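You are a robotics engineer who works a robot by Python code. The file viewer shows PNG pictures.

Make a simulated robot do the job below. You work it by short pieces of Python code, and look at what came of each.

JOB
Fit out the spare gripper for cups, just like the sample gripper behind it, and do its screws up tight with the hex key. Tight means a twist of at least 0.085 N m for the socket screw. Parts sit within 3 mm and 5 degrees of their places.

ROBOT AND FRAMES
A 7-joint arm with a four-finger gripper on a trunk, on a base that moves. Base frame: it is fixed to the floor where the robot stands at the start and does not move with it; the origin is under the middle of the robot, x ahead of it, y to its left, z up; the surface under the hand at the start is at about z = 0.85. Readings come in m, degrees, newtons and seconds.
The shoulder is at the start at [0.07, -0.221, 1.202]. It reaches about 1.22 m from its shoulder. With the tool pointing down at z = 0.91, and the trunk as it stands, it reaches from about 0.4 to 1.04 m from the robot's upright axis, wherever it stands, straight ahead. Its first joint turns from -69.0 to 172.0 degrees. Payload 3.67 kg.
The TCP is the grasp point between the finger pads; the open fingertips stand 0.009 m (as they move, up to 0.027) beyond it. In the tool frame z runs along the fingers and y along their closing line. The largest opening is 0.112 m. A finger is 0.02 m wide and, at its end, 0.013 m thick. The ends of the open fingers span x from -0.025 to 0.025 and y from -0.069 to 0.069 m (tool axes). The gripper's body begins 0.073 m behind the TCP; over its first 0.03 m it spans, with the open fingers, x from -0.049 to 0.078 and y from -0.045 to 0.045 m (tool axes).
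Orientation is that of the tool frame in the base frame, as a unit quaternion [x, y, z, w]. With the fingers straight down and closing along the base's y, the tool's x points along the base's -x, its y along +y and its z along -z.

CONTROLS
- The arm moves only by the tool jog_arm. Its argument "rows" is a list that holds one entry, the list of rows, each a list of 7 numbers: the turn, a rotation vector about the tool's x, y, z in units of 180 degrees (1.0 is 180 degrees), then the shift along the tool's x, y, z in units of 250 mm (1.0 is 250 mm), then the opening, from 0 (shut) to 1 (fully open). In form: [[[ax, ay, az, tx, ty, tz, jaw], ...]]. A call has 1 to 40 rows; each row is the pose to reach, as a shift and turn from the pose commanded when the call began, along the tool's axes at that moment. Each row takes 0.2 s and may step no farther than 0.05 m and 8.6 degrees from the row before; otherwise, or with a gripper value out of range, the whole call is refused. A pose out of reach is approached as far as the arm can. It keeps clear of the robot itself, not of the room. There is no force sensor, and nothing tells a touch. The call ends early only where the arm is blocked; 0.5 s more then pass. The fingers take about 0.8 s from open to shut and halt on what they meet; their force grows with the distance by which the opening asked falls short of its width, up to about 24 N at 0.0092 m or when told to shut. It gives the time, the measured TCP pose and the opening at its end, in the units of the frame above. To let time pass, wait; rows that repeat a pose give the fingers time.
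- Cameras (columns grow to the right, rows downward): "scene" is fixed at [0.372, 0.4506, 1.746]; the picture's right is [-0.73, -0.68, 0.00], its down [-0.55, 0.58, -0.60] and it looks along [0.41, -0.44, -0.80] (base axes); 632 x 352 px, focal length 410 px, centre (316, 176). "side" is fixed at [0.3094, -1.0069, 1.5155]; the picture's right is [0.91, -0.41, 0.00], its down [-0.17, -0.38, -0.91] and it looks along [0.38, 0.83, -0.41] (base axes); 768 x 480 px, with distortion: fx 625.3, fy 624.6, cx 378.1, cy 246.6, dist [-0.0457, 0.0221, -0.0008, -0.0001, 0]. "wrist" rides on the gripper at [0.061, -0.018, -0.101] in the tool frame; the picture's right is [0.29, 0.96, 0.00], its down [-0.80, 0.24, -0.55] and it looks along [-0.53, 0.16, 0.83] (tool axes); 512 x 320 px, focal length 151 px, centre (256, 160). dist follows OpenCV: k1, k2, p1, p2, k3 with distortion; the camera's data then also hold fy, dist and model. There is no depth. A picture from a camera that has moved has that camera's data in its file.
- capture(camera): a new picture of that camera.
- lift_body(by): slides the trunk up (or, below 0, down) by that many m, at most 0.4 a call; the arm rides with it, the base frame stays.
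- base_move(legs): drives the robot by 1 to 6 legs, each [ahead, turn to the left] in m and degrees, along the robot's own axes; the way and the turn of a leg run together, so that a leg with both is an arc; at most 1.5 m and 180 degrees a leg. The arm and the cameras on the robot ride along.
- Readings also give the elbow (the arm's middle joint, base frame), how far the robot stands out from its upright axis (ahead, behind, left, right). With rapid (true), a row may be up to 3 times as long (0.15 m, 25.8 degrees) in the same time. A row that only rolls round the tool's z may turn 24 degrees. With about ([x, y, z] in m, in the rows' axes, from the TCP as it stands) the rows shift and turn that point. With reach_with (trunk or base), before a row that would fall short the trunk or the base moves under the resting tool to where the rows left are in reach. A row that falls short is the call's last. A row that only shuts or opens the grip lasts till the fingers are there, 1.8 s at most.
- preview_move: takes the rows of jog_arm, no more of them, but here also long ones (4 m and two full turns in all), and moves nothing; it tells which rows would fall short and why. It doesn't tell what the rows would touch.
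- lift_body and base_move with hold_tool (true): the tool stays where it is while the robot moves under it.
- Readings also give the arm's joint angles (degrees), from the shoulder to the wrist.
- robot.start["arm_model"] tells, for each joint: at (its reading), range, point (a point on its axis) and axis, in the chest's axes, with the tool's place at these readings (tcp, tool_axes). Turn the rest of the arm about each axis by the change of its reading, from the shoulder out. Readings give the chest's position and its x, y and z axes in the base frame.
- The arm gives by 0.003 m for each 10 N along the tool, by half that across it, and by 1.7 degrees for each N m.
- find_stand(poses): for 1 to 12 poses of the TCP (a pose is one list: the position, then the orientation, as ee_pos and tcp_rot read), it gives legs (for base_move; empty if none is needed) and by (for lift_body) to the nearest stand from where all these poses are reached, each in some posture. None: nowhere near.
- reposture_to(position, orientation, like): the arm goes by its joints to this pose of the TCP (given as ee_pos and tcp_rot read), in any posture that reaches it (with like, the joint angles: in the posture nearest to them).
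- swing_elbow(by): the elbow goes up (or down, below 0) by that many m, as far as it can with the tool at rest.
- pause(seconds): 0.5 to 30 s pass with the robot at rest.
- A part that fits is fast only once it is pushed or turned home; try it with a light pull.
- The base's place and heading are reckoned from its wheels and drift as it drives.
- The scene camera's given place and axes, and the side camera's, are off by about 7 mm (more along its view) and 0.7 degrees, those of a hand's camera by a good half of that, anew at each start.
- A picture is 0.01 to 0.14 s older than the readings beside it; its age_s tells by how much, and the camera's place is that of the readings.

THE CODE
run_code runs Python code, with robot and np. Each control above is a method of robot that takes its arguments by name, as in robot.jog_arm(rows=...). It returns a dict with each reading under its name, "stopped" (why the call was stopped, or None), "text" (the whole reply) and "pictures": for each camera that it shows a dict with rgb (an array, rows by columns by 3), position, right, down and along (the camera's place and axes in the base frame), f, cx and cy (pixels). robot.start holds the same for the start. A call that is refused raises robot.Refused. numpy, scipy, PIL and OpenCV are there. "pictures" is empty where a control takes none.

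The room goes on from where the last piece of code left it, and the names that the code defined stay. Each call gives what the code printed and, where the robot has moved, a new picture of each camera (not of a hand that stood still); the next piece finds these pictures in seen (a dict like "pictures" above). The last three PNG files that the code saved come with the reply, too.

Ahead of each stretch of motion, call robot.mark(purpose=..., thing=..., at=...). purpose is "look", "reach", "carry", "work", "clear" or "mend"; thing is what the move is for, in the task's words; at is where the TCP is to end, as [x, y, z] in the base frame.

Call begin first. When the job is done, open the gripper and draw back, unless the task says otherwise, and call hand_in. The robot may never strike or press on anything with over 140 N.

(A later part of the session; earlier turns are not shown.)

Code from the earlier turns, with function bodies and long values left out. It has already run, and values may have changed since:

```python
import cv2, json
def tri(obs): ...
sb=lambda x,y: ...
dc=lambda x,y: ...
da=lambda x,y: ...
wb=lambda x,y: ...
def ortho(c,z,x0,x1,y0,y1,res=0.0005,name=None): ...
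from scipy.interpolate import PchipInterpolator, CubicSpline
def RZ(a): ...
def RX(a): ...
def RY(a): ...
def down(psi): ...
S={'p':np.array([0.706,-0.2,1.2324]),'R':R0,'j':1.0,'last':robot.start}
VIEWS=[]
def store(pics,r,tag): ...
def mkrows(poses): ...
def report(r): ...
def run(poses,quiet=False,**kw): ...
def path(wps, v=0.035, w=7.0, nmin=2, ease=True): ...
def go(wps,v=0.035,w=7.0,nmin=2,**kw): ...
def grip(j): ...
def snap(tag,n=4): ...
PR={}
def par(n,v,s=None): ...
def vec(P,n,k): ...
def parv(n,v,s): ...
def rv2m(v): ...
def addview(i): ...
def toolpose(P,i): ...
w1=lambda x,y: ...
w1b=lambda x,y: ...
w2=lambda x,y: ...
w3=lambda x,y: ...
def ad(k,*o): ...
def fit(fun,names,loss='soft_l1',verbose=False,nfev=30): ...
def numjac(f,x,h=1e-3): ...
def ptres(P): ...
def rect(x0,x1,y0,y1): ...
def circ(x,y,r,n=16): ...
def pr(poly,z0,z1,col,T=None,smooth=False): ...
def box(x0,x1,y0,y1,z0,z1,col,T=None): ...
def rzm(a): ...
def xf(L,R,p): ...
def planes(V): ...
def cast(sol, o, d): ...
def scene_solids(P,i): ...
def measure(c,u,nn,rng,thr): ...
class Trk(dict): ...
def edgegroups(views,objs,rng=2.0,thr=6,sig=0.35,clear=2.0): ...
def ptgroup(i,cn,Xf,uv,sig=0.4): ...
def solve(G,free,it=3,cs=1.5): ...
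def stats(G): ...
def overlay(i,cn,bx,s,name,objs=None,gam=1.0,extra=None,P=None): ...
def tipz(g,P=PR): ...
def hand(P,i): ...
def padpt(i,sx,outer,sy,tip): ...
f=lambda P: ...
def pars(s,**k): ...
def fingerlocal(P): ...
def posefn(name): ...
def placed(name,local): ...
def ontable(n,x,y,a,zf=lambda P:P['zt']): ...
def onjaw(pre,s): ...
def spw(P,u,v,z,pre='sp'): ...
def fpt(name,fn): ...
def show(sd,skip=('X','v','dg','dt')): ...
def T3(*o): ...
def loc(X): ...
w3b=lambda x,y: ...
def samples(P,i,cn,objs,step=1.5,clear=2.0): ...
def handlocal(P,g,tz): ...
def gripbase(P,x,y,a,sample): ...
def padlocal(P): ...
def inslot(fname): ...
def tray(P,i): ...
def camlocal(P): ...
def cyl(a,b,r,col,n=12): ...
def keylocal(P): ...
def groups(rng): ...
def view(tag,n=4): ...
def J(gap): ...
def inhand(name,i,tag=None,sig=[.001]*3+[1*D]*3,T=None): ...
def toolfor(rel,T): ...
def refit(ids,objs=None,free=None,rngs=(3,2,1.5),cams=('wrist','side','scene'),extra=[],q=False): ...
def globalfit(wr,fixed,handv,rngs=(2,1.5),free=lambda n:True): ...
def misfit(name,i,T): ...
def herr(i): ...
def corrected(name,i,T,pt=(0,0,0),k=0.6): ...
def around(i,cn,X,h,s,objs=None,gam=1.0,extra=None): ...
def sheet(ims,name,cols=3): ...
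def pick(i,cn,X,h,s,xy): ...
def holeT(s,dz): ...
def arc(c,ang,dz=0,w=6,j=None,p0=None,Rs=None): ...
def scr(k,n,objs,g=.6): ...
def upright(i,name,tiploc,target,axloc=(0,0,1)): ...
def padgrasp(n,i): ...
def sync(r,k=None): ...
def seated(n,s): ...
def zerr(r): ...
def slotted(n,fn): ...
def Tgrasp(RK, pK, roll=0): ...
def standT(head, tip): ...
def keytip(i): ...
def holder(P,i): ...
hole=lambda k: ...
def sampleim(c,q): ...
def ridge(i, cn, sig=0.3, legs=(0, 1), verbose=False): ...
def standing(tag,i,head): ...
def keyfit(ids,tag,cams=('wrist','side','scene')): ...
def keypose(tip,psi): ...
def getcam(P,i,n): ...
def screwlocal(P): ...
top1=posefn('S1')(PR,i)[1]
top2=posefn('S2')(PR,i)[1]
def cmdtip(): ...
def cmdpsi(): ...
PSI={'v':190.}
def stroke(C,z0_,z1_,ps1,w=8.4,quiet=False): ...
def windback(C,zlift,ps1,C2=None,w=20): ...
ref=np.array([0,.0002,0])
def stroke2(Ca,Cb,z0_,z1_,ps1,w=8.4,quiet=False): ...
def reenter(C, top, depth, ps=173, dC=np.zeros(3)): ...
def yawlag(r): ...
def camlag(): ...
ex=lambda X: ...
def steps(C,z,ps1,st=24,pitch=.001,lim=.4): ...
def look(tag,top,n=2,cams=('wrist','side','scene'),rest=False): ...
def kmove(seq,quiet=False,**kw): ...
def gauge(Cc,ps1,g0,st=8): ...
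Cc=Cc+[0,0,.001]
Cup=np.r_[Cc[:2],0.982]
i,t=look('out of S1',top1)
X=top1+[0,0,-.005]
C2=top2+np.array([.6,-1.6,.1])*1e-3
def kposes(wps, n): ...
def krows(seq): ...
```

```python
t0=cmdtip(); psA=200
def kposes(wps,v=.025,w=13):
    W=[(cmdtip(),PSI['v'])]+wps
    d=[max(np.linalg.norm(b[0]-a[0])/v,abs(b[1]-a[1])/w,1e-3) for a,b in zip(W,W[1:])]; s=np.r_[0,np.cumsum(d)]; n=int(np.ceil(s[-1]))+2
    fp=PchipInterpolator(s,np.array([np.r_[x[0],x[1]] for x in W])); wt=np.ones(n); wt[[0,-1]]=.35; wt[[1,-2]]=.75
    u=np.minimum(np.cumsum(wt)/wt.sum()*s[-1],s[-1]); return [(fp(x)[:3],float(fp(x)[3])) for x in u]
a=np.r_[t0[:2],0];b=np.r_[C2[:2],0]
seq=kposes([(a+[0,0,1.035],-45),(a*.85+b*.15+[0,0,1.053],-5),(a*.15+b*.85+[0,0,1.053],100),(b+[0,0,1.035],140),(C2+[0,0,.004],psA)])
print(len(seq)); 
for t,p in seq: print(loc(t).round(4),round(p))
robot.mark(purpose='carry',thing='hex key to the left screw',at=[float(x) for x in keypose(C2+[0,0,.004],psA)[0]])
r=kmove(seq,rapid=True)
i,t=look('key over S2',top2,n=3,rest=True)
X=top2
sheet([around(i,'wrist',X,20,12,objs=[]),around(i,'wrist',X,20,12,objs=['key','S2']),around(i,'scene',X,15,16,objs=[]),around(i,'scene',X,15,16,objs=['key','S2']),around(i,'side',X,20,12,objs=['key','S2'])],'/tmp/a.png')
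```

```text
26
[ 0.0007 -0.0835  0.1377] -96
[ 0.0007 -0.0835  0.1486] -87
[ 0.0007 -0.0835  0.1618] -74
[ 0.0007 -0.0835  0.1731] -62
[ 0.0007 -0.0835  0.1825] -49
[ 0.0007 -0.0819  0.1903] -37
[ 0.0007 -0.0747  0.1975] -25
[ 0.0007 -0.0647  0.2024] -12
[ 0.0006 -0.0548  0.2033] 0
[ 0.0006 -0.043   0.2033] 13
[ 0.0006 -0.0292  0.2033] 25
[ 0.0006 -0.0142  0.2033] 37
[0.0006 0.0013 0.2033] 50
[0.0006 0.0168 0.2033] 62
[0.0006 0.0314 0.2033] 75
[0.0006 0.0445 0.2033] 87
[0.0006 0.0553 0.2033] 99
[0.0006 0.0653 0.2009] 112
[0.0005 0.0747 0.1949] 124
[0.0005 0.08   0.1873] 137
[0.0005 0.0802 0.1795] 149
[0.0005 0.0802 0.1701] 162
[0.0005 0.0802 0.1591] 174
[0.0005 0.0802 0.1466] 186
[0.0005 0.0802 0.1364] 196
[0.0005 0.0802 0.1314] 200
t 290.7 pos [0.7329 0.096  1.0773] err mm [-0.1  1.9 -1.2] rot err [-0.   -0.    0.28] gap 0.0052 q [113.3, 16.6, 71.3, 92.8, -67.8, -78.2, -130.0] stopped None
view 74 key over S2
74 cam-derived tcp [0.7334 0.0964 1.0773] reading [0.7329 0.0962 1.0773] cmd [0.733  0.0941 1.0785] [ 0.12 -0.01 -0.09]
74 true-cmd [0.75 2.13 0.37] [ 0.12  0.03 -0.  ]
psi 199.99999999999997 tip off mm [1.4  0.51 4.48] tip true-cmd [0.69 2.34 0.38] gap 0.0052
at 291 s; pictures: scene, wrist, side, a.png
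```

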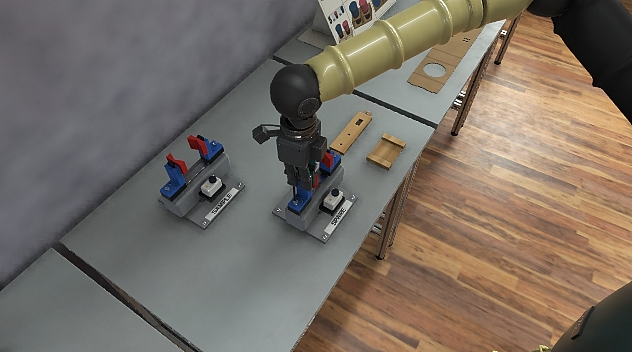

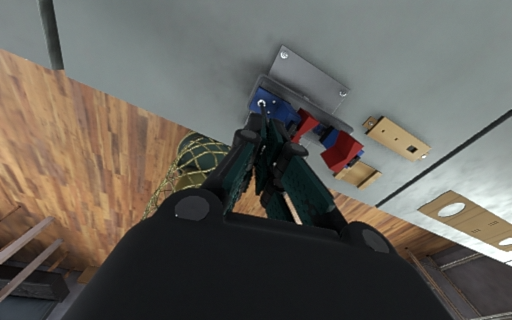

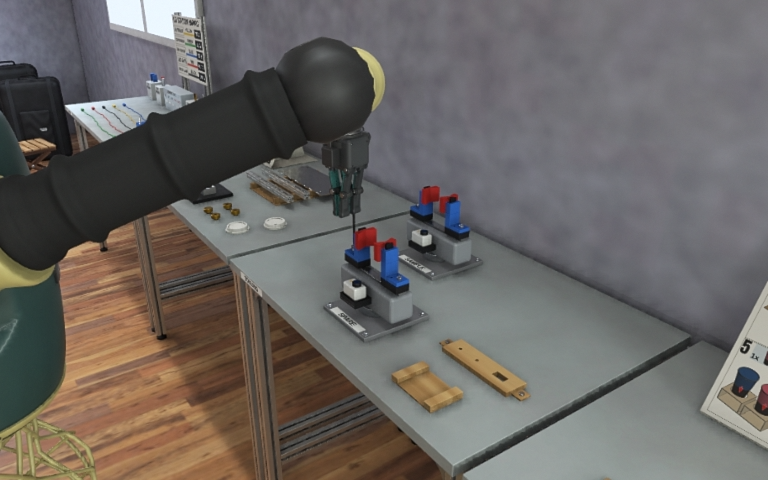

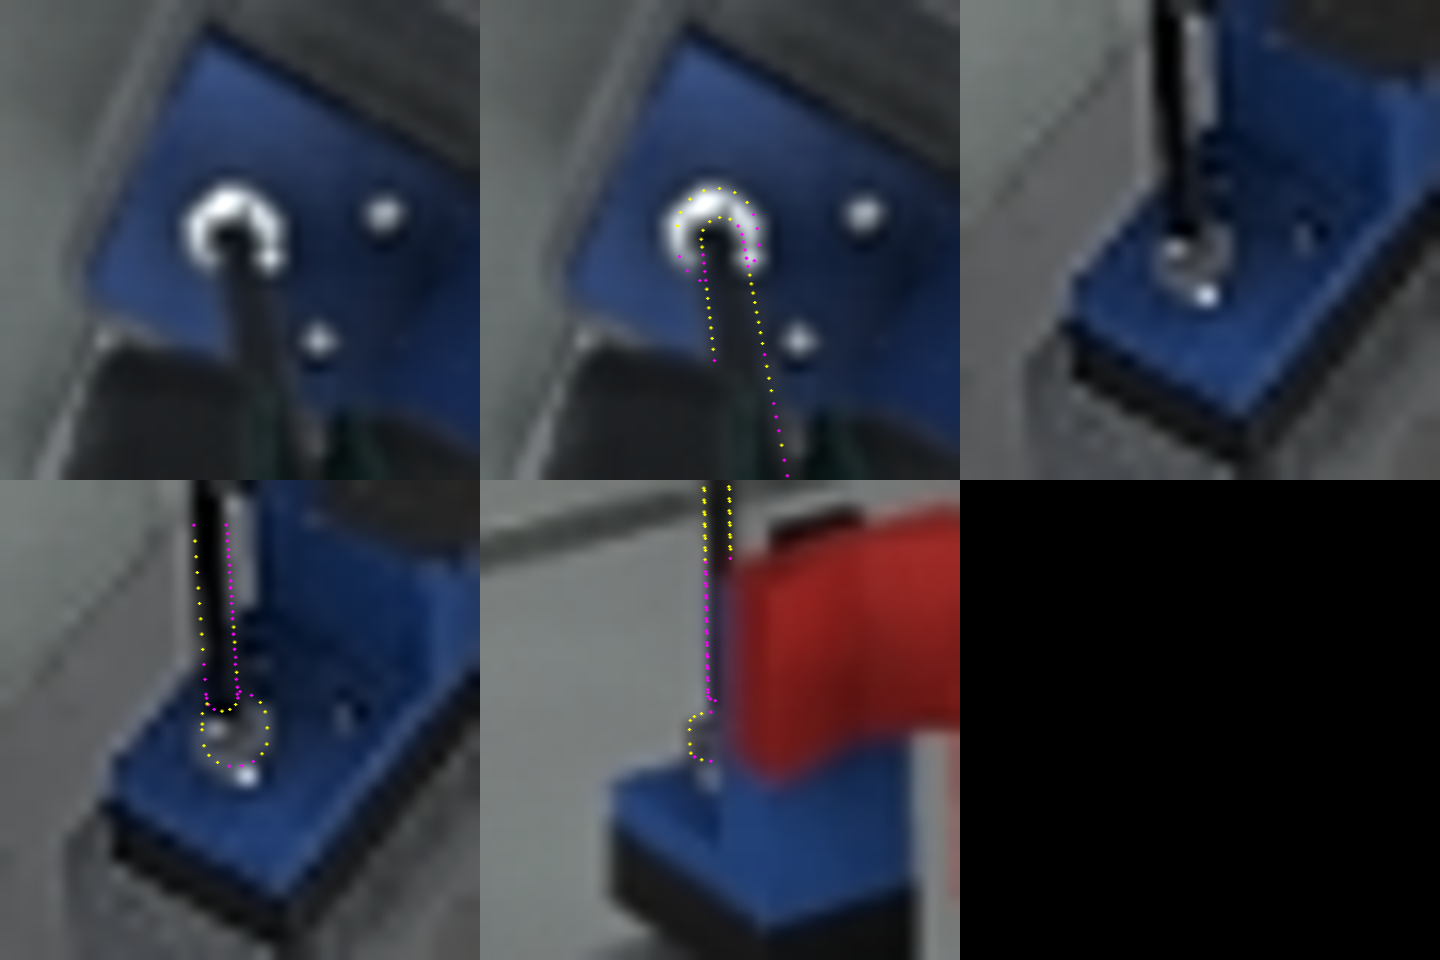

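```python
print('ref',ref*1e3,'top1',loc(top1)*1e3,'top2',loc(top2)*1e3,'hv',PR['hv'], 'tip',loc(t)*1e3)
for k in range(51,75):
    tt,d=keytip(k); print(k,VIEWS[k]['tag'],(loc(tt)*1e3).round(2), (np.degrees(d[:2])).round(2))
```

```text
ref [0.  0.2 0. ] top1 [ -0.0317 -81.9681 126.4345] top2 [  0.2317  81.9284 127.2863] hv 0.08179227005998962 tip [  1.6326  82.434  131.7631]
51 key over S1 [ -0.35 -80.62 131.52] [0.09 0.2 ]
52 key on S1 [ -0.32 -81.63 125.43] [-0.05 -0.16]
53 key on S1 [ -0.25 -81.65 123.38] [-0.1   0.11]
54 stroke 1 mid [ -0.32 -81.51 122.9 ] [ 0.02 -0.  ]
55 stroke 1 end [  0.41 -82.35 122.5 ] [0.46 0.15]
56 wound back [  0.88 -81.7  129.04] [-0.06  0.15]
57 stroke 2 end [  0.73 -81.82 122.1 ] [0.11 0.43]
58 wound back [ -0.39 -82.3  128.48] [0.08 0.26]
59 stroke end [  0.64 -81.49 121.09] [0.1  0.39]
60 wound back [ -0.28 -82.03 127.5 ] [-0.02  0.22]
61 stroke end [  0.55 -81.48 120.21] [0.01 0.32]
62 wound back [ -0.3  -81.57 126.23] [-0.05 -0.06]
63 stroke end [  0.53 -81.97 119.51] [0.24 0.19]
64 after pause [  0.64 -81.99 119.45] [0.19 0.34]
65 wound back [ -0.17 -81.85 125.27] [0.   0.19]
66 stroke end [  0.68 -81.54 118.9 ] [0.24 0.36]
67 wound back [ -0.66 -81.76 124.23] [0.08 0.01]
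68 stroke end [ -0.3  -81.79 118.62] [-0.31 -0.05]
69 tight? [ -0.03 -81.54 118.27] [-0.23  0.17]
70 gauge [ -0.24 -81.73 118.12] [0.19 0.03]
71 S1 gauge2 [  1.46 -82.25 118.95] [-0.02  0.09]
72 S1 eased [  0.39 -82.56 117.84] [ 0.27 -0.18]
73 out of S1 [ -0.09 -82.39 133.3 ] [0.54 0.3 ]
74 key over S2 [  1.63  82.43 131.76] [-0.01  0.09]
at 291 s; pictures: none, as the robot has not moved
```

```python
AX2=spw(PR,0.0001,PR['hv']+.0001,loc(top2)[2]) if abs(spw(PR,0,0,0)[2]-.8497)<.002 else spw(PR,0.0001,PR['hv']+.0001,top2[2])
print(AX2,top2)
ref=np.zeros(3)
C2=C2-(t-AX2)*[1,1,0]; C2[2]=top2[2]-.0003
robot.mark(purpose='work',thing='hex key in the left screw',at=[float(x) for x in keypose(C2-[0,0,.003],130)[0]])
r=kmove([(C2+[0,0,.003],200),(C2+[0,0,.0015],200),(C2+[0,0,.001],200)])
i,t=look('key just over S2',AX2)
C2=C2-(t-AX2)*[.8,.8,0]
r=kmove([(C2+[0,0,.000],200),(C2+[0,0,-.001],199),(C2+[0,0,-.0018],196)]+[(C2+[0,0,-.002],p) for p in np.arange(190,129,-6)])
i,t=look('key on S2',AX2)
X=top2
sheet([around(i,'wrist',X,20,12,objs=[]),around(i,'scene',X,15,16,objs=[]),around(i,'scene',X,15,16,objs=['key'])],'/tmp/a.png')
```

```text
[0.749  0.1016 0.977 ] [0.7492 0.1016 0.977 ]
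t 291.9 pos [0.7324 0.0942 1.0755] err mm [0.8 0.9 0.4] rot err [0.11 0.02 0.15] gap 0.0052 q [113.3, 16.8, 71.2, 93.2, -67.9, -77.9, -129.7] stopped None
view 75 key just over S2
75 cam-derived tcp [0.7308 0.095  1.0759] reading [0.7324 0.0942 1.0755] cmd [0.7316 0.0933 1.0751] [-0.07  0.02 -0.04]
75 true-cmd [0.12 1.33 1.71] [ 0.11  0.01 -0.01]
psi 200 tip off mm [-0.72 -0.72  2.42] tip true-cmd [0.11 1.51 1.72] gap 0.0052
t 295.1 pos [0.7374 0.1149 1.0724] err mm [-0.1  1.3  0.3] rot err [0.05 0.1  0.05] gap 0.0052 q [118.8, 12.1, 63.3, 90.9, -60.5, -71.8, -62.8] stopped None
view 76 key on S2
76 cam-derived tcp [0.7375 0.1154 1.0708] reading [0.7374 0.1149 1.0724] cmd [0.7375 0.1136 1.0721] [ 0.06 -0.11 -0.01]
76 true-cmd [-0.05  1.74  0.59] [0.11 0.18 0.04]
psi 130 tip off mm [-0.52  0.35 -1.77] tip true-cmd [-0.35  1.93  0.53] gap 0.0052
at 295 s; pictures: scene, wrist, side, a.png
```

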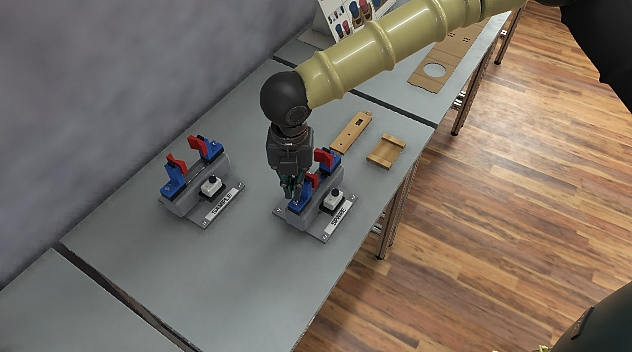

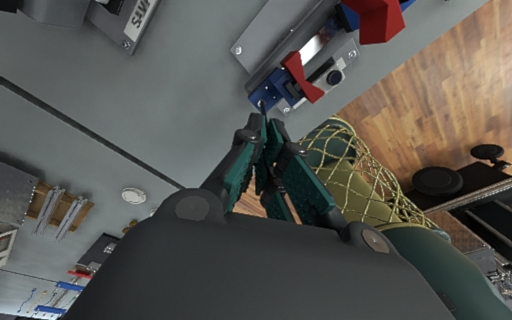

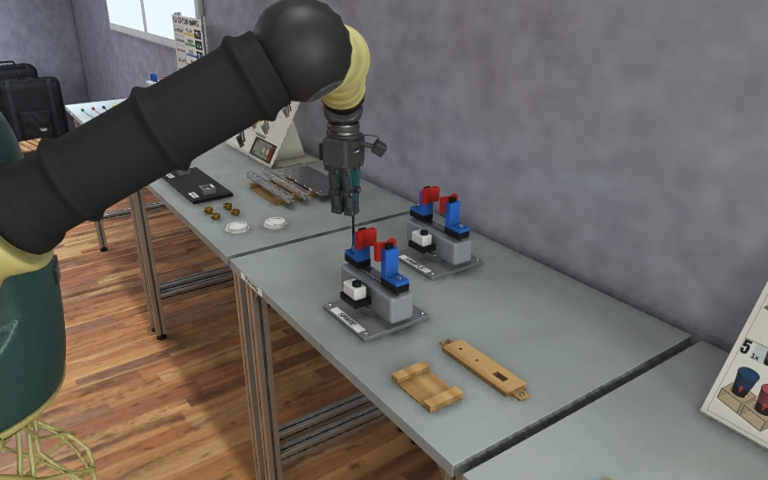

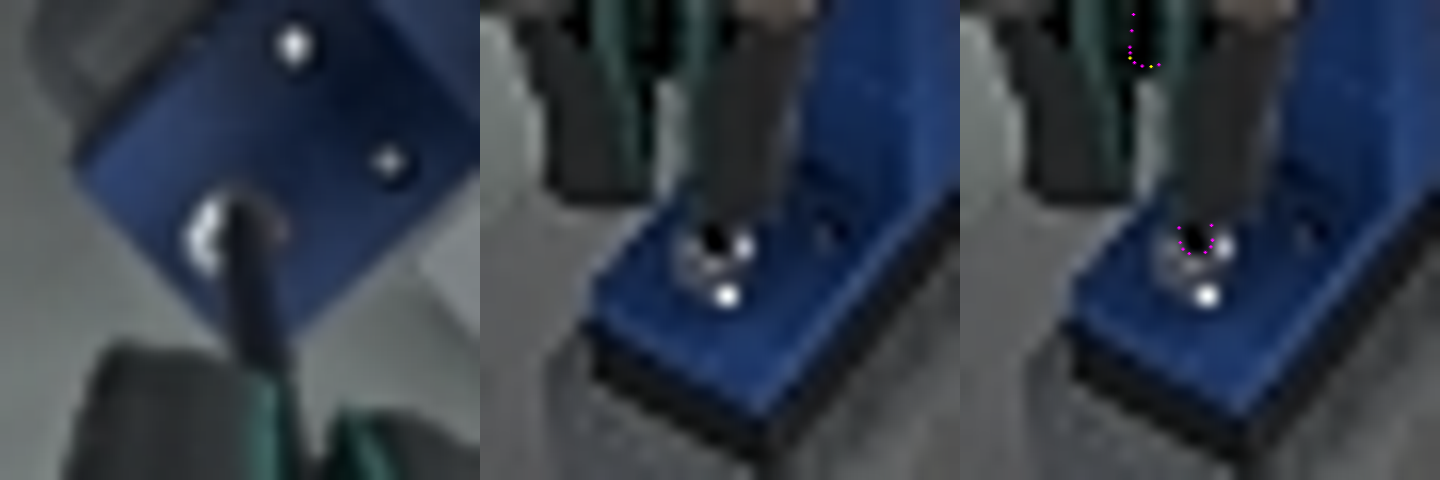

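```python
r=kmove([(C2+[0,0,-.003],126),(C2+[0,0,-.004],120),(C2+[0,0,-.0046],113),(C2+[0,0,-.0048],106),(C2+[0,0,-.0048],100)])
i,t=look('key in S2',AX2)
X=top2
sheet([around(i,'wrist',X,20,12,objs=[]),around(i,'scene',X,15,16,objs=[]),around(i,'scene',X,15,16,objs=['key'])],'/tmp/a.png')
```

```text
t 296.5 pos [0.7466 0.12   1.0716] err mm [0.7 2.6 2.3] rot err [0.16 0.01 0.14] gap 0.0052 q [121.2, 9.8, 59.2, 89.2, -56.5, -69.2, -35.5] stopped None
view 77 key in S2
77 cam-derived tcp [0.7455 0.118  1.0717] reading [0.7466 0.12   1.0716] cmd [0.7459 0.1174 1.0693] [-0.18 -0.1  -0.23]
77 true-cmd [0.04 1.63 2.98] [0.2  0.16 0.26]
psi 100 tip off mm [-0.31  0.37 -2.19] tip true-cmd [-0.15  1.99  2.91] gap 0.0052
at 297 s; pictures: scene, wrist, side, a.png
```

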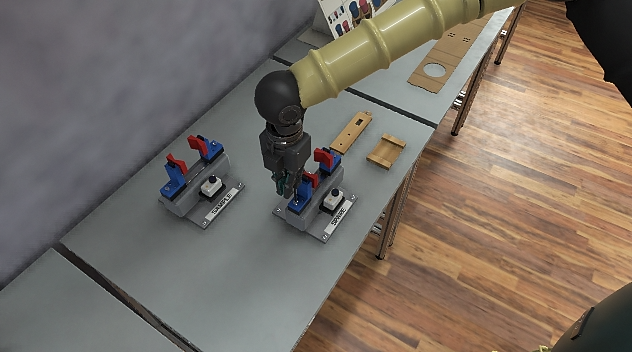

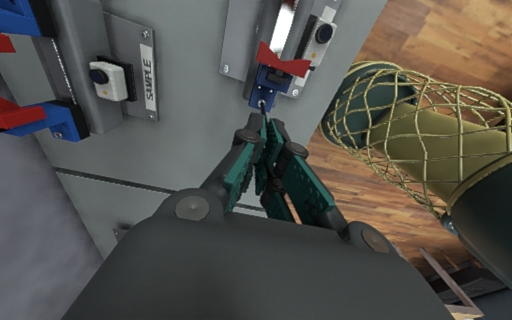

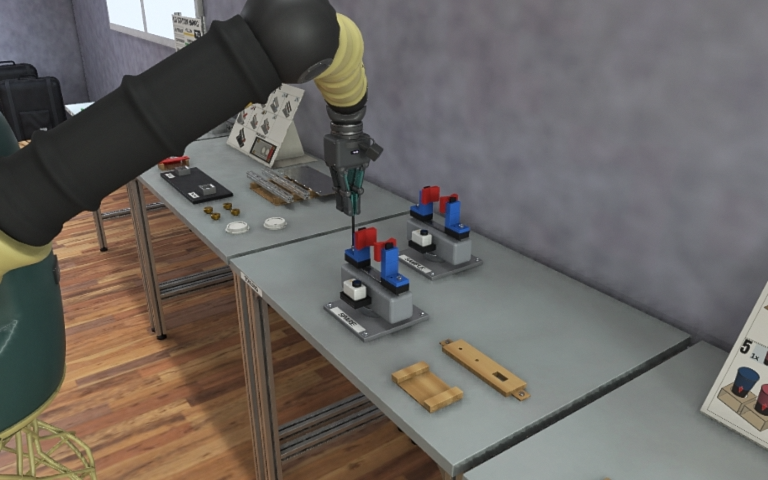

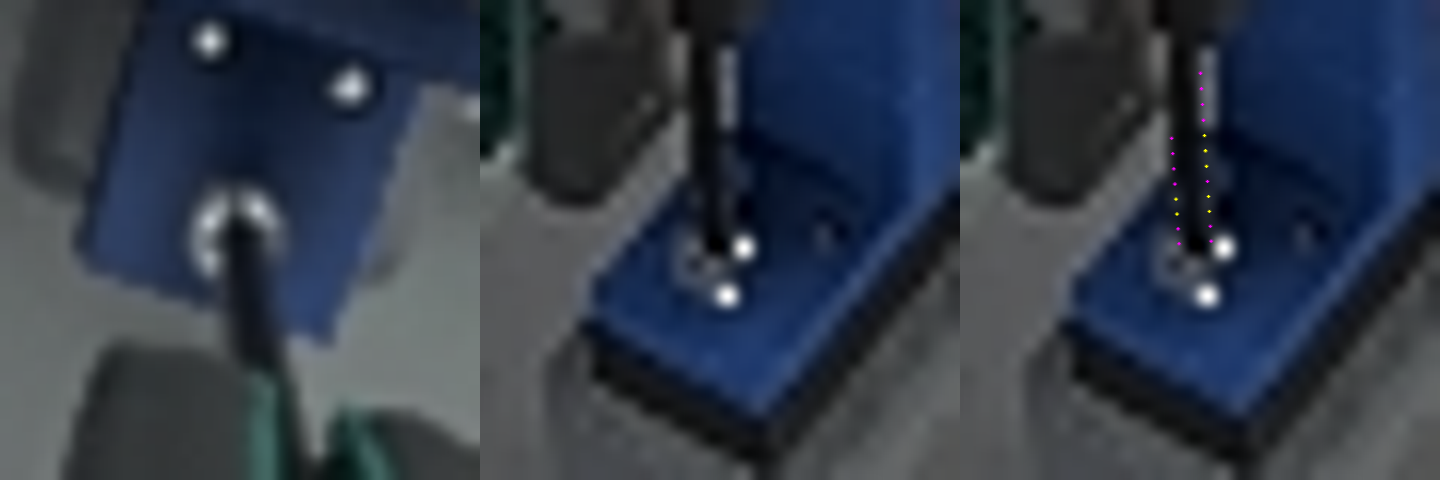

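```python
robot.mark(purpose='work',thing='hex key in the left screw',at=[float(x) for x in keypose(C2-[0,0,.005],-103)[0]])
r=stroke(C2,-.0046,-.0048,-103)
i,t=look('S2 stroke 1 end',AX2)
X=top2
sheet([around(i,'wrist',X,20,12,objs=[]),around(i,'scene',X,15,16,objs=[]),around(i,'side',X,15,16,objs=[]),around(74,'wrist',X,20,12,objs=[]),around(74,'scene',X,15,16,objs=[]),around(74,'side',X,15,16,objs=[])],'/tmp/a.png')
```

```text
t 302.3 pos [0.745  0.0839 1.0719] err mm [0.3 1.3 2.6] rot err [ 0.39 -0.13 -0.07] gap 0.0052 q [143.1, -12.1, 22.2, 92.4, -5.0, -48.9, 131.2] stopped None
view 78 S2 stroke 1 end
78 cam-derived tcp [0.7445 0.0836 1.0705] reading [0.745  0.0839 1.0719] cmd [0.7447 0.0826 1.0693] [ 0.11 -0.18 -0.09]
78 true-cmd [1.33 1.39 1.47] [ 0.45  0.15 -0.2 ]
psi -103.0 tip off mm [ 0.98  0.3  -3.5 ] tip true-cmd [1.13 2.14 1.6 ] gap 0.0052
at 302 s; pictures: scene, wrist, side, a.png
```

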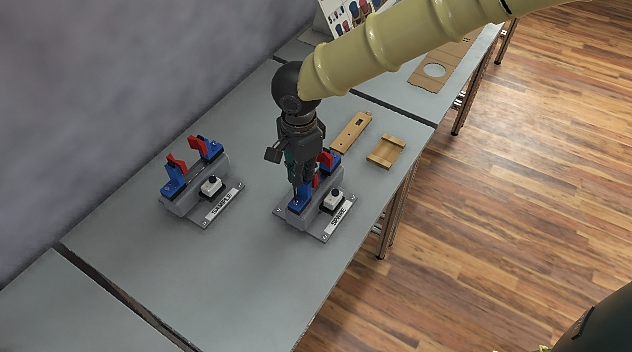

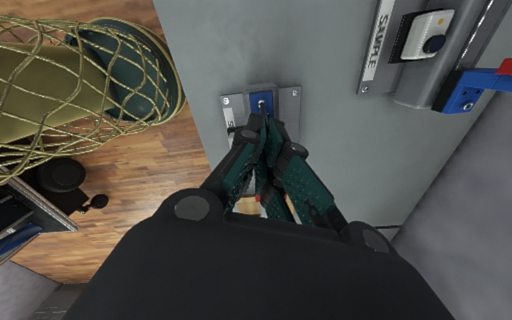

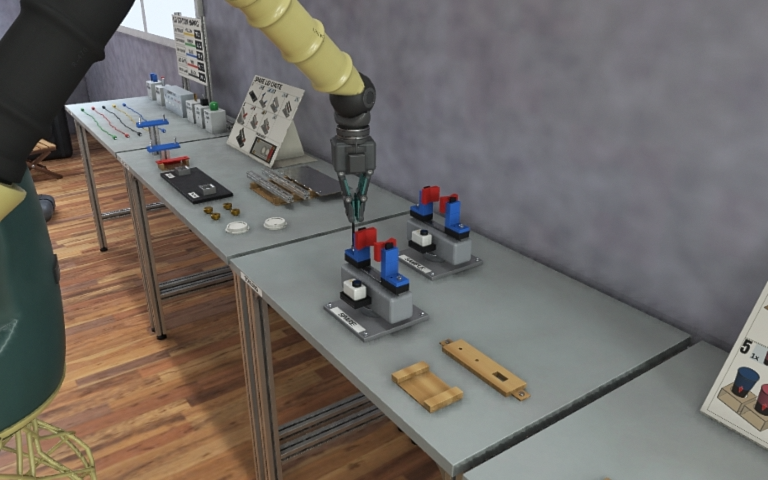

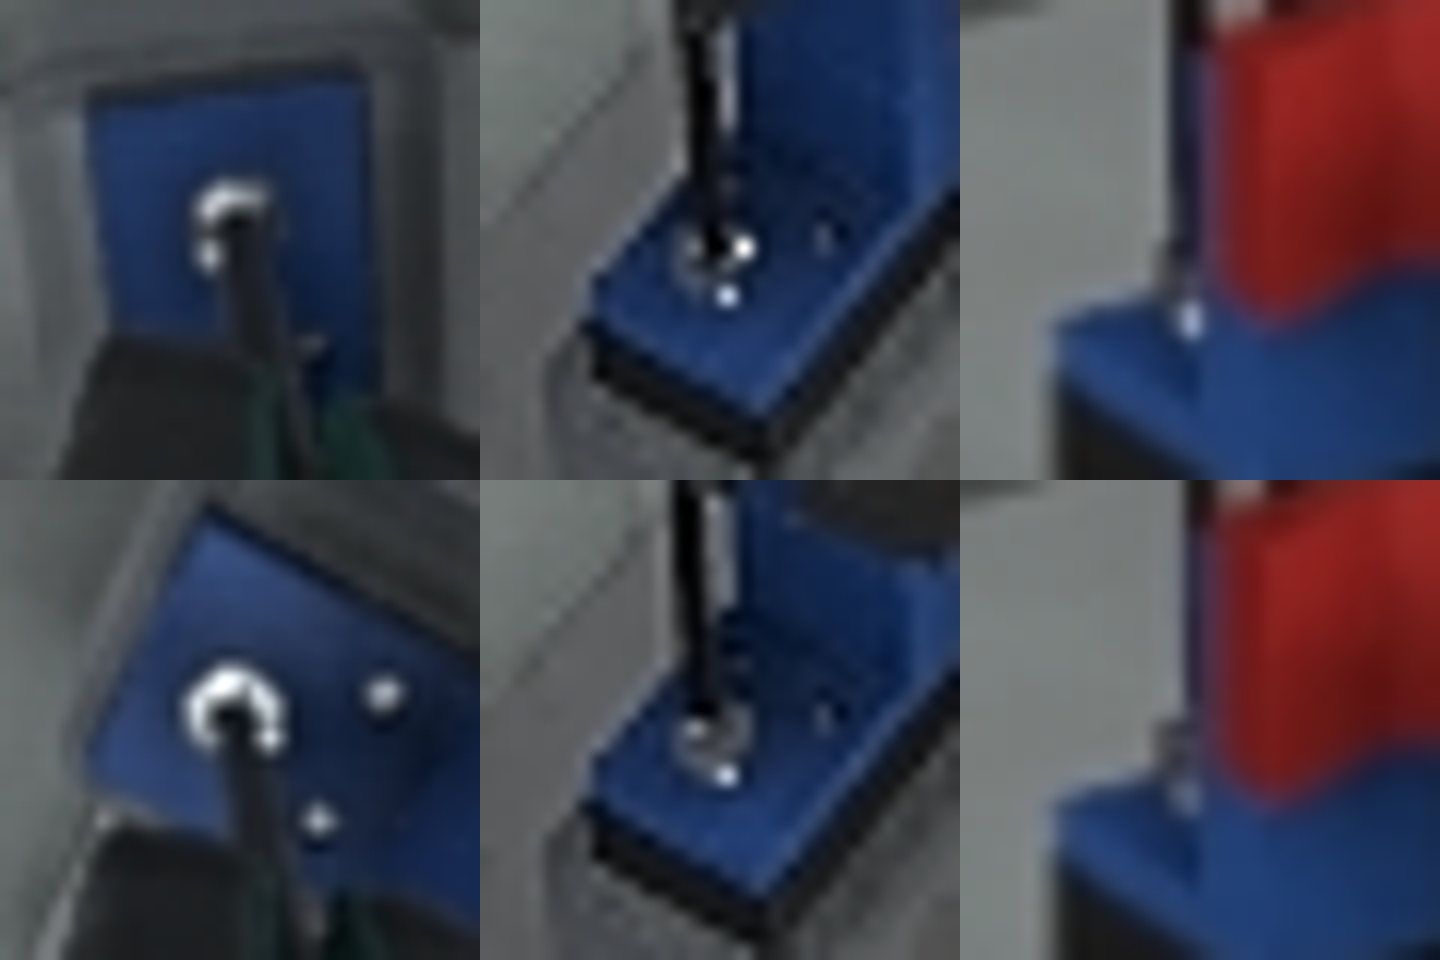

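```python
dep=(loc(t)-loc(AX2))[2]; hist=[dep]; dC=np.array([-.0003,0.0002,0]); dE=-rzm(PR['spa'])@np.array([.0006,.0002,0])
def cycle(ps1=-103,ps=200):
    global dC,dep,i,t
    dC,ok=reenter(C2,AX2,dep,ps=ps,dC=dC)
    if not ok: print('entry doubtful'); return False
    r=stroke2(C2+dC,C2+dE,dep-.0012,dep-.0020*(ps-ps1)/303-.0012*(1-(ps-ps1)/303),ps1)
    i,t=look('S2 stroke end',AX2); d=(loc(t)-loc(AX2))[2]; hist.append(d); adv=dep-d; dep=d
    print('hist',np.round(np.array(hist)*1e3,2)); return r['finger_gap']<.0056 and not r['stopped'] and adv>.0002
for k in range(2):
    if not cycle(): break
X=top2
sheet([around(i,'wrist',X,20,12,objs=[]),around(i,'scene',X,15,16,objs=[]),around(i,'side',X,15,16,objs=[])],'/tmp/a.png')
```

```text
t 307.0 pos [0.7309 0.0962 1.0762] err mm [-0.8  2.1 -0.2] rot err [-0.   -0.    0.04] gap 0.0052 q [113.1, 16.8, 71.7, 93.3, -68.3, -78.2, -129.4] stopped None
view 79 wound back
79 cam-derived tcp [0.7315 0.0966 1.0757] reading [0.7309 0.0962 1.0762] cmd [0.7317 0.0941 1.0764] [ 0.05 -0.12 -0.06]
79 true-cmd [-0.84  2.23  0.98] [ 0.11 -0.06  0.04]
psi 200.0 tip off mm [-1.07  1.16  3.01] tip true-cmd [-0.73  2.43  1.01] gap 0.0052
dC [ 0.96 -0.76  0.  ] entry lag mm 1.3
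t 315.9 pos [0.7441 0.0839 1.0706] err mm [0.  1.6 2. ] rot err [ 0.64 -0.07  0.09] gap 0.0052 q [142.5, -10.9, 23.5, 92.3, -7.4, -49.1, 132.8] stopped None
view 80 S2 stroke end
80 cam-derived tcp [0.7437 0.0836 1.0698] reading [0.7441 0.0839 1.0706] cmd [0.7441 0.0823 1.0686] [-0.06 -0.09 -0.15]
80 true-cmd [-0.12  1.78  1.35] [ 0.31 -0.25  0.35]
psi -103.0 tip off mm [-0.51  0.45 -4.34] tip true-cmd [0.2  2.33 1.46] gap 0.0052
hist [-3.5  -4.34]
t 320.6 pos [0.7319 0.0951 1.0755] err mm [-1.1  1.9 -0. ] rot err [-0.02  0.11  0.15] gap 0.0052 q [112.5, 17.0, 72.4, 93.1, -68.8, -78.9, -129.5] stopped None
view 81 wound back
81 cam-derived tcp [0.7316 0.0954 1.0745] reading [0.7319 0.0951 1.0755] cmd [0.733  0.0932 1.0755] [ 0.03 -0.13 -0.05]
81 true-cmd [-0.02  1.56  0.4 ] [ 0.16 -0.04  0.07]
psi 200.0 tip off mm [ 0.67 -0.71  1.58] tip true-cmd [0.04 1.85 0.42] gap 0.0052
dC [ 0.18 -0.17  0.  ] entry lag mm 1.5
t 329.7 pos [0.7442 0.0841 1.0695] err mm [0.1 1.8 1.8] rot err [ 0.54 -0.31 -0.24] gap 0.0052 q [142.2, -10.2, 24.2, 92.4, -8.8, -49.1, 134.0] stopped None
view 82 S2 stroke end
82 cam-derived tcp [0.7441 0.0837 1.0698] reading [0.7442 0.0841 1.0695] cmd [0.7441 0.0823 1.0677] [0.14 0.1  0.11]
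82 true-cmd [1.31 1.8  1.44] [ 0.6  -0.16  0.18]
psi -103.0 tip off mm [ 0.88  0.71 -5.01] tip true-cmd [1.53 2.83 1.64] gap 0.0052
hist [-3.5  -4.34 -5.01]
at 330 s; pictures: scene, wrist, side, a.png
```

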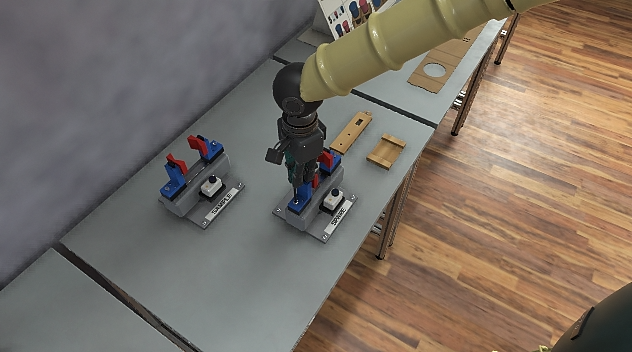

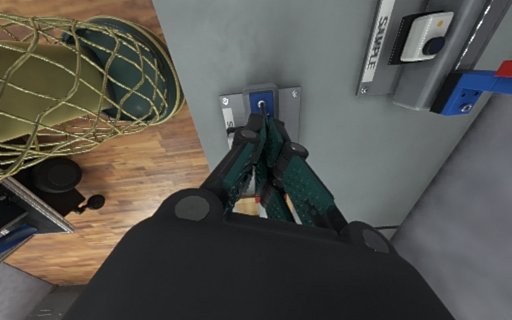

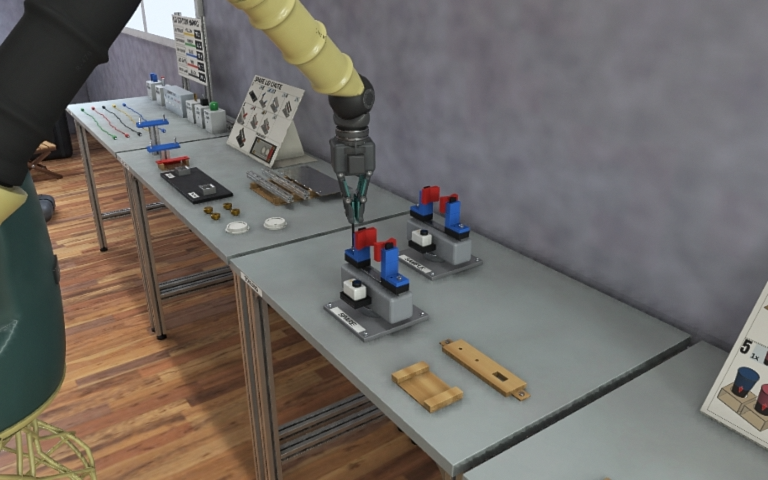

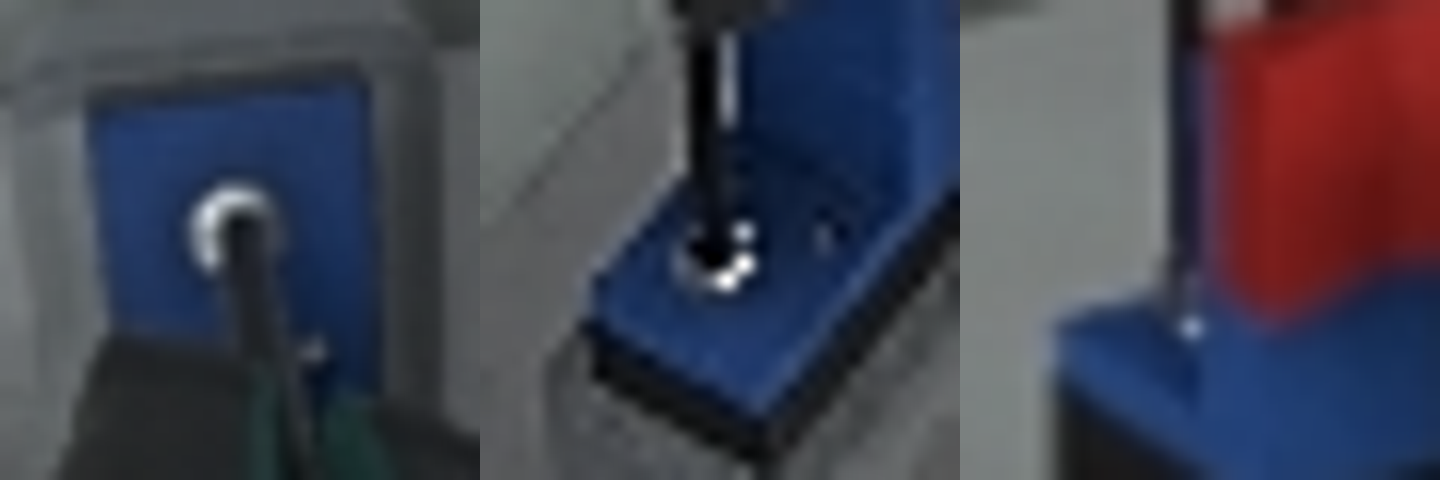

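```python
def reenter(C,top,depth,ps=173,dC=np.zeros(3)):
    windback(C,depth+.0056,ps,C+dC)
    i,t=look('wound back',top)
    d=-rzm(PR['spa'])@((loc(t)-loc(top)-ref)*[1,1,0]); dC=dC+.6*d; zb=zerr(S['last'])
    r=kmove([(C+dC+[0,0,depth+z],ps) for z in(.0046,.0031,.0017,.0004,-.0006)],quiet=True); e=zerr(r)-.0003
    print('dC',(dC*1e3).round(2),'entry lag mm',round(e*1e3,1)); return dC,e<.0023
dC=np.array([.0003,-.0003,0]); dE=dE+[0,-.0003,0]
for k in range(2):
    if not cycle(): break
X=top2
sheet([around(i,'wrist',X,20,12,objs=[]),around(i,'scene',X,15,16,objs=[]),around(i,'side',X,15,16,objs=[])],'/tmp/a.png')
```

```text
t 334.4 pos [0.7326 0.095  1.075 ] err mm [0.3 1.4 0.3] rot err [0.09 0.13 0.04] gap 0.0052 q [112.3, 17.0, 72.4, 93.0, -68.7, -78.9, -129.4] stopped None
view 83 wound back
83 cam-derived tcp [0.7325 0.0952 1.074 ] reading [0.7326 0.095  1.075 ] cmd [0.7323 0.0936 1.0747] [ 0.18 -0.03 -0.14]
83 true-cmd [0.45 1.33 1.13] [ 0.24  0.1  -0.05]
psi 200.0 tip off mm [ 0.31 -0.31  1.42] tip true-cmd [0.28 1.73 1.12] gap 0.0052
dC [ 0.09 -0.15  0.  ] entry lag mm 1.6
t 343.6 pos [0.744  0.0839 1.0688] err mm [-0.1  1.9  1.7] rot err [ 0.36 -0.45 -0.24] gap 0.0052 q [141.9, -9.3, 25.2, 92.6, -11.0, -49.1, 135.9] stopped None
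view 84 S2 stroke end
84 cam-derived tcp [0.7437 0.0827 1.0668] reading [0.744  0.0839 1.0688] cmd [0.7441 0.082  1.0671] [ 0.02  0.08 -0.04]
84 true-cmd [0.88 1.36 1.05] [ 0.65 -0.17  0.07]
psi -103.0 tip off mm [ 0.4   0.12 -6.04] tip true-cmd [1.15 2.47 1.26] gap 0.0052
hist [-3.5  -4.34 -5.01 -6.04]
t 348.2 pos [0.7325 0.0944 1.0729] err mm [ 0.4  0.6 -0.7] rot err [0.23 0.04 0.15] gap 0.0052 q [111.8, 17.2, 73.0, 93.3, -69.3, -79.1, -129.2] stopped None
view 85 wound back
85 cam-derived tcp [0.7315 0.0947 1.0736] reading [0.7325 0.0944 1.0729] cmd [0.7321 0.0938 1.0736] [ 0.   -0.06 -0.05]
85 true-cmd [-0.07  1.4   0.47] [ 0.26 -0.   -0.07]
psi 200.0 tip off mm [-0.2   0.04 -0.25] tip true-cmd [-0.07  1.83  0.5 ] gap 0.0052
dC [ 0.21 -0.15  0.  ] entry lag mm 1.6
t 357.5 pos [0.7448 0.0847 1.0674] err mm [0.7 2.7 1.4] rot err [ 0.05 -0.25 -0.07] gap 0.0052 q [141.2, -8.5, 26.2, 92.5, -13.2, -49.4, 137.4] stopped None
view 86 S2 stroke end
86 cam-derived tcp [0.7443 0.085  1.0664] reading [0.7448 0.0847 1.0674] cmd [0.7441 0.082  1.066 ] [ 0.13 -0.09 -0.08]
86 true-cmd [1.14 2.42 1.3 ] [ 0.34 -0.17 -0.06]
psi -103.0 tip off mm [ 0.78  0.59 -6.92] tip true-cmd [1.45 2.99 1.42] gap 0.0052
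hist [-3.5  -4.34 -5.01 -6.04 -6.92]
at 357 s; pictures: scene, wrist, side, a.png
```

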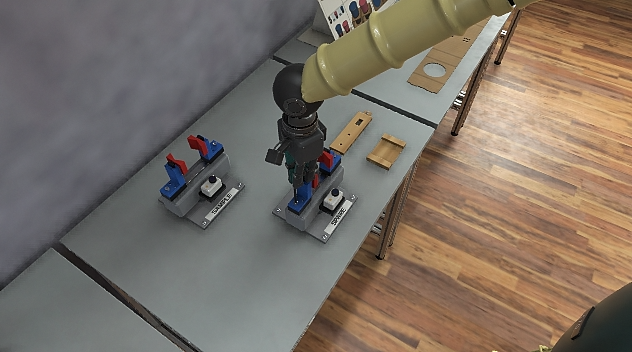

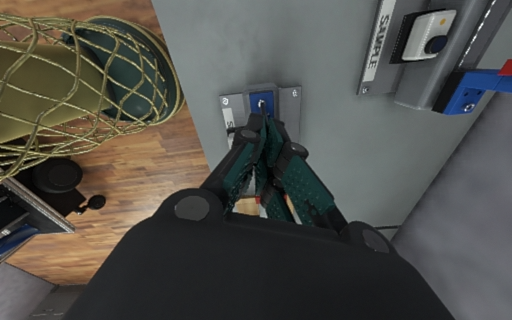

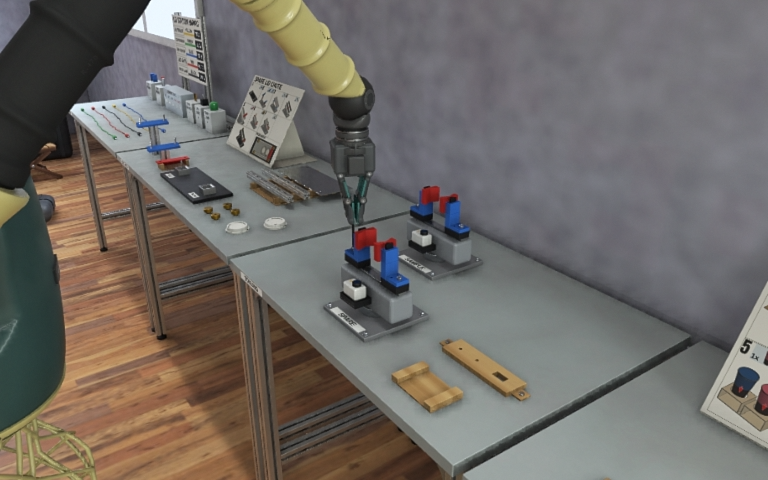

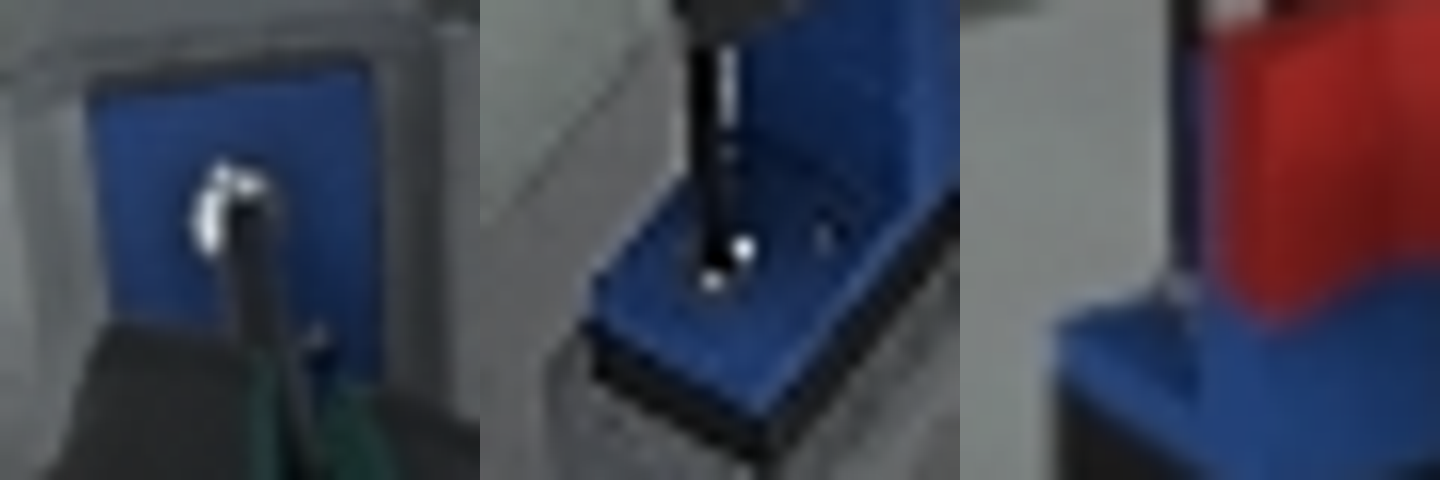

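```python
ims=[]
for k in(51,73):
    tt,d=keytip(k); ims.append(around(k,'side',tt,10,24,objs=['key']))
    c=getcam(PR,k,'side'); s=np.linspace(-.008,.005,27); u=c.proj(tt+np.outer(s,d)); print(k,np.round(sampleim(c,u)).astype(int))
for k in(74,):
    tt,d=keytip(k); ims.append(around(k,'scene',tt,10,24,objs=['key']))
for k in(66,70,86):
    p=VIEWS[k]['pics']['wrist']['rgb']; im=(255*(p/255.)**.55).astype(np.uint8)[95:215,210:330]; ims.append(cv2.resize(im,(480,480),interpolation=cv2.INTER_CUBIC))
sheet(ims,'/tmp/a.png')
```

```text
51 [24 24 24 24 24 24 24 23 23 22 22 21 21 21 21 22 25 31 39 50 63 74 81 81 76 70 68]
73 [27 26 26 26 26 25 25 25 25 25 25 24 24 22 21 22 24 29 36 46 57 69 81 90 96 94 87]
at 357 s; pictures: a.png
```

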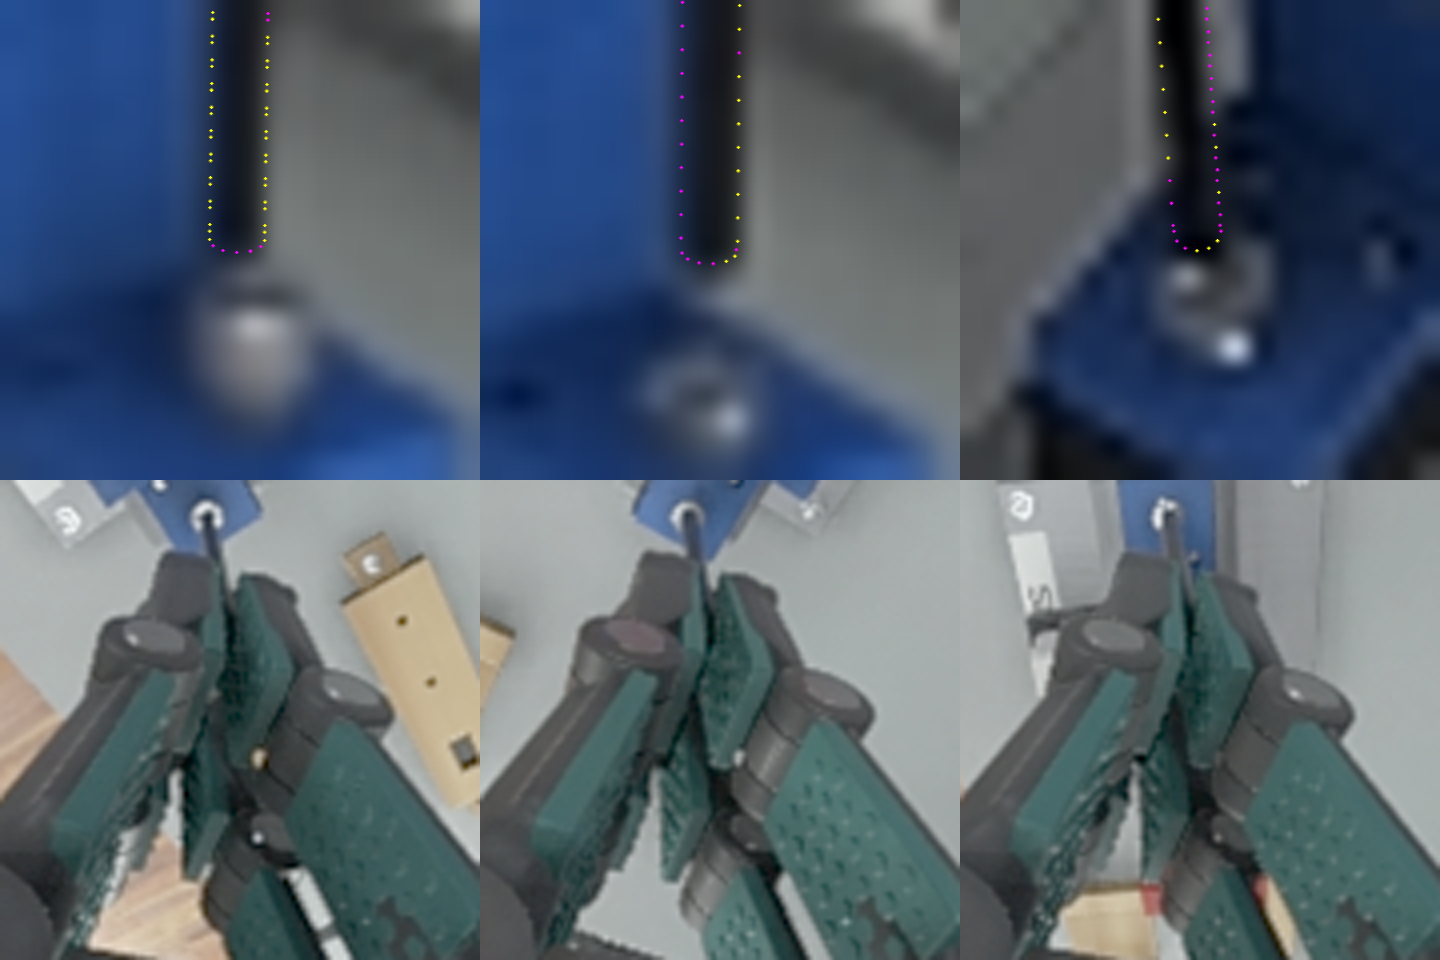

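```python
def feel(Ca,Cb,z,ps1,st=25):
    ps00=PSI['v']
    while PSI['v']>ps1+.1:
        a=min(st,PSI['v']-ps1); z-=.001*a/360; ps0=PSI['v']; n=int(np.ceil(a/8.4)); C=Ca+(Cb-Ca)*min(1,(ps00-ps0+a)/75)
        r=kmove([(C+[0,0,z],ps0-a*(k+1)/n) for k in range(n)],quiet=True)
        print(f"psi {PSI['v']:.0f} lag {yawlag(r):.2f} gap {r['finger_gap']} zerr {zerr(r)*1e3:.1f}")
        if r['finger_gap']>.0056 or r['stopped']: return z,True
    return z,False
dC,ok=reenter(C2,AX2,dep,ps=200,dC=dC)
if ok:
    r=stroke2(C2+dC,C2+dE,dep-.0009,dep-.0013,47)
    hit=r['finger_gap']>.0056
    if not hit: z,hit=feel(C2+dE,C2+dE,dep-.0013,-103)
    print('hit',hit)
i,t=look('S2 stroke end',AX2); d=(loc(t)-loc(AX2))[2]; hist.append(d); dep=d
X=top2
sheet([around(i,'wrist',X,20,12,objs=[]),around(i,'scene',X,15,16,objs=[]),around(i,'side',X,15,16,objs=[])],'/tmp/a.png')
```

```text
t 362.1 pos [0.731  0.0953 1.0731] err mm [-1.2  1.5  0.3] rot err [ 0.02 -0.11 -0.08] gap 0.0052 q [111.2, 17.4, 73.8, 93.4, -70.2, -79.8, -128.6] stopped None
view 87 wound back
87 cam-derived tcp [0.7312 0.0949 1.072 ] reading [0.731  0.0953 1.0731] cmd [0.7322 0.0938 1.0728] [ 0.08 -0.02 -0.03]
87 true-cmd [-0.55  0.85  1.05] [ 0.15 -0.13 -0.56]
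psi 200.0 tip off mm [-0.43 -0.82 -0.52] tip true-cmd [-0.27  0.94  1.1 ] gap 0.0052
dC [0.38 0.38 0.  ] entry lag mm 1.0
t 367.8 pos [0.7605 0.1154 1.0679] err mm [-0.   3.2  2. ] rot err [-0.05  0.11  0.03] gap 0.0052 q [123.1, 7.8, 54.6, 87.3, -52.3, -66.5, 13.8] stopped None
psi 22 lag -0.21 gap 0.0052 zerr 0.8
psi -3 lag -0.32 gap 0.0052 zerr 1.4
psi -28 lag -0.24 gap 0.0052 zerr 0.7
psi -53 lag -0.08 gap 0.0052 zerr 1.5
psi -78 lag 0.02 gap 0.0052 zerr 1.3
psi -103 lag 0.18 gap 0.0052 zerr 1.2
hit False
view 88 S2 stroke end
88 cam-derived tcp [0.7434 0.0847 1.0662] reading [0.7444 0.0844 1.0666] cmd [0.7441 0.082  1.0654] [-0.05  0.1  -0.03]
88 true-cmd [0.71 1.75 1.09] [ 0.35 -0.15  0.42]
psi -103.0 tip off mm [ 0.07  0.08 -7.73] tip true-cmd [0.84 2.37 1.2 ] gap 0.0052
at 374 s; pictures: scene, wrist, side, a.png
```

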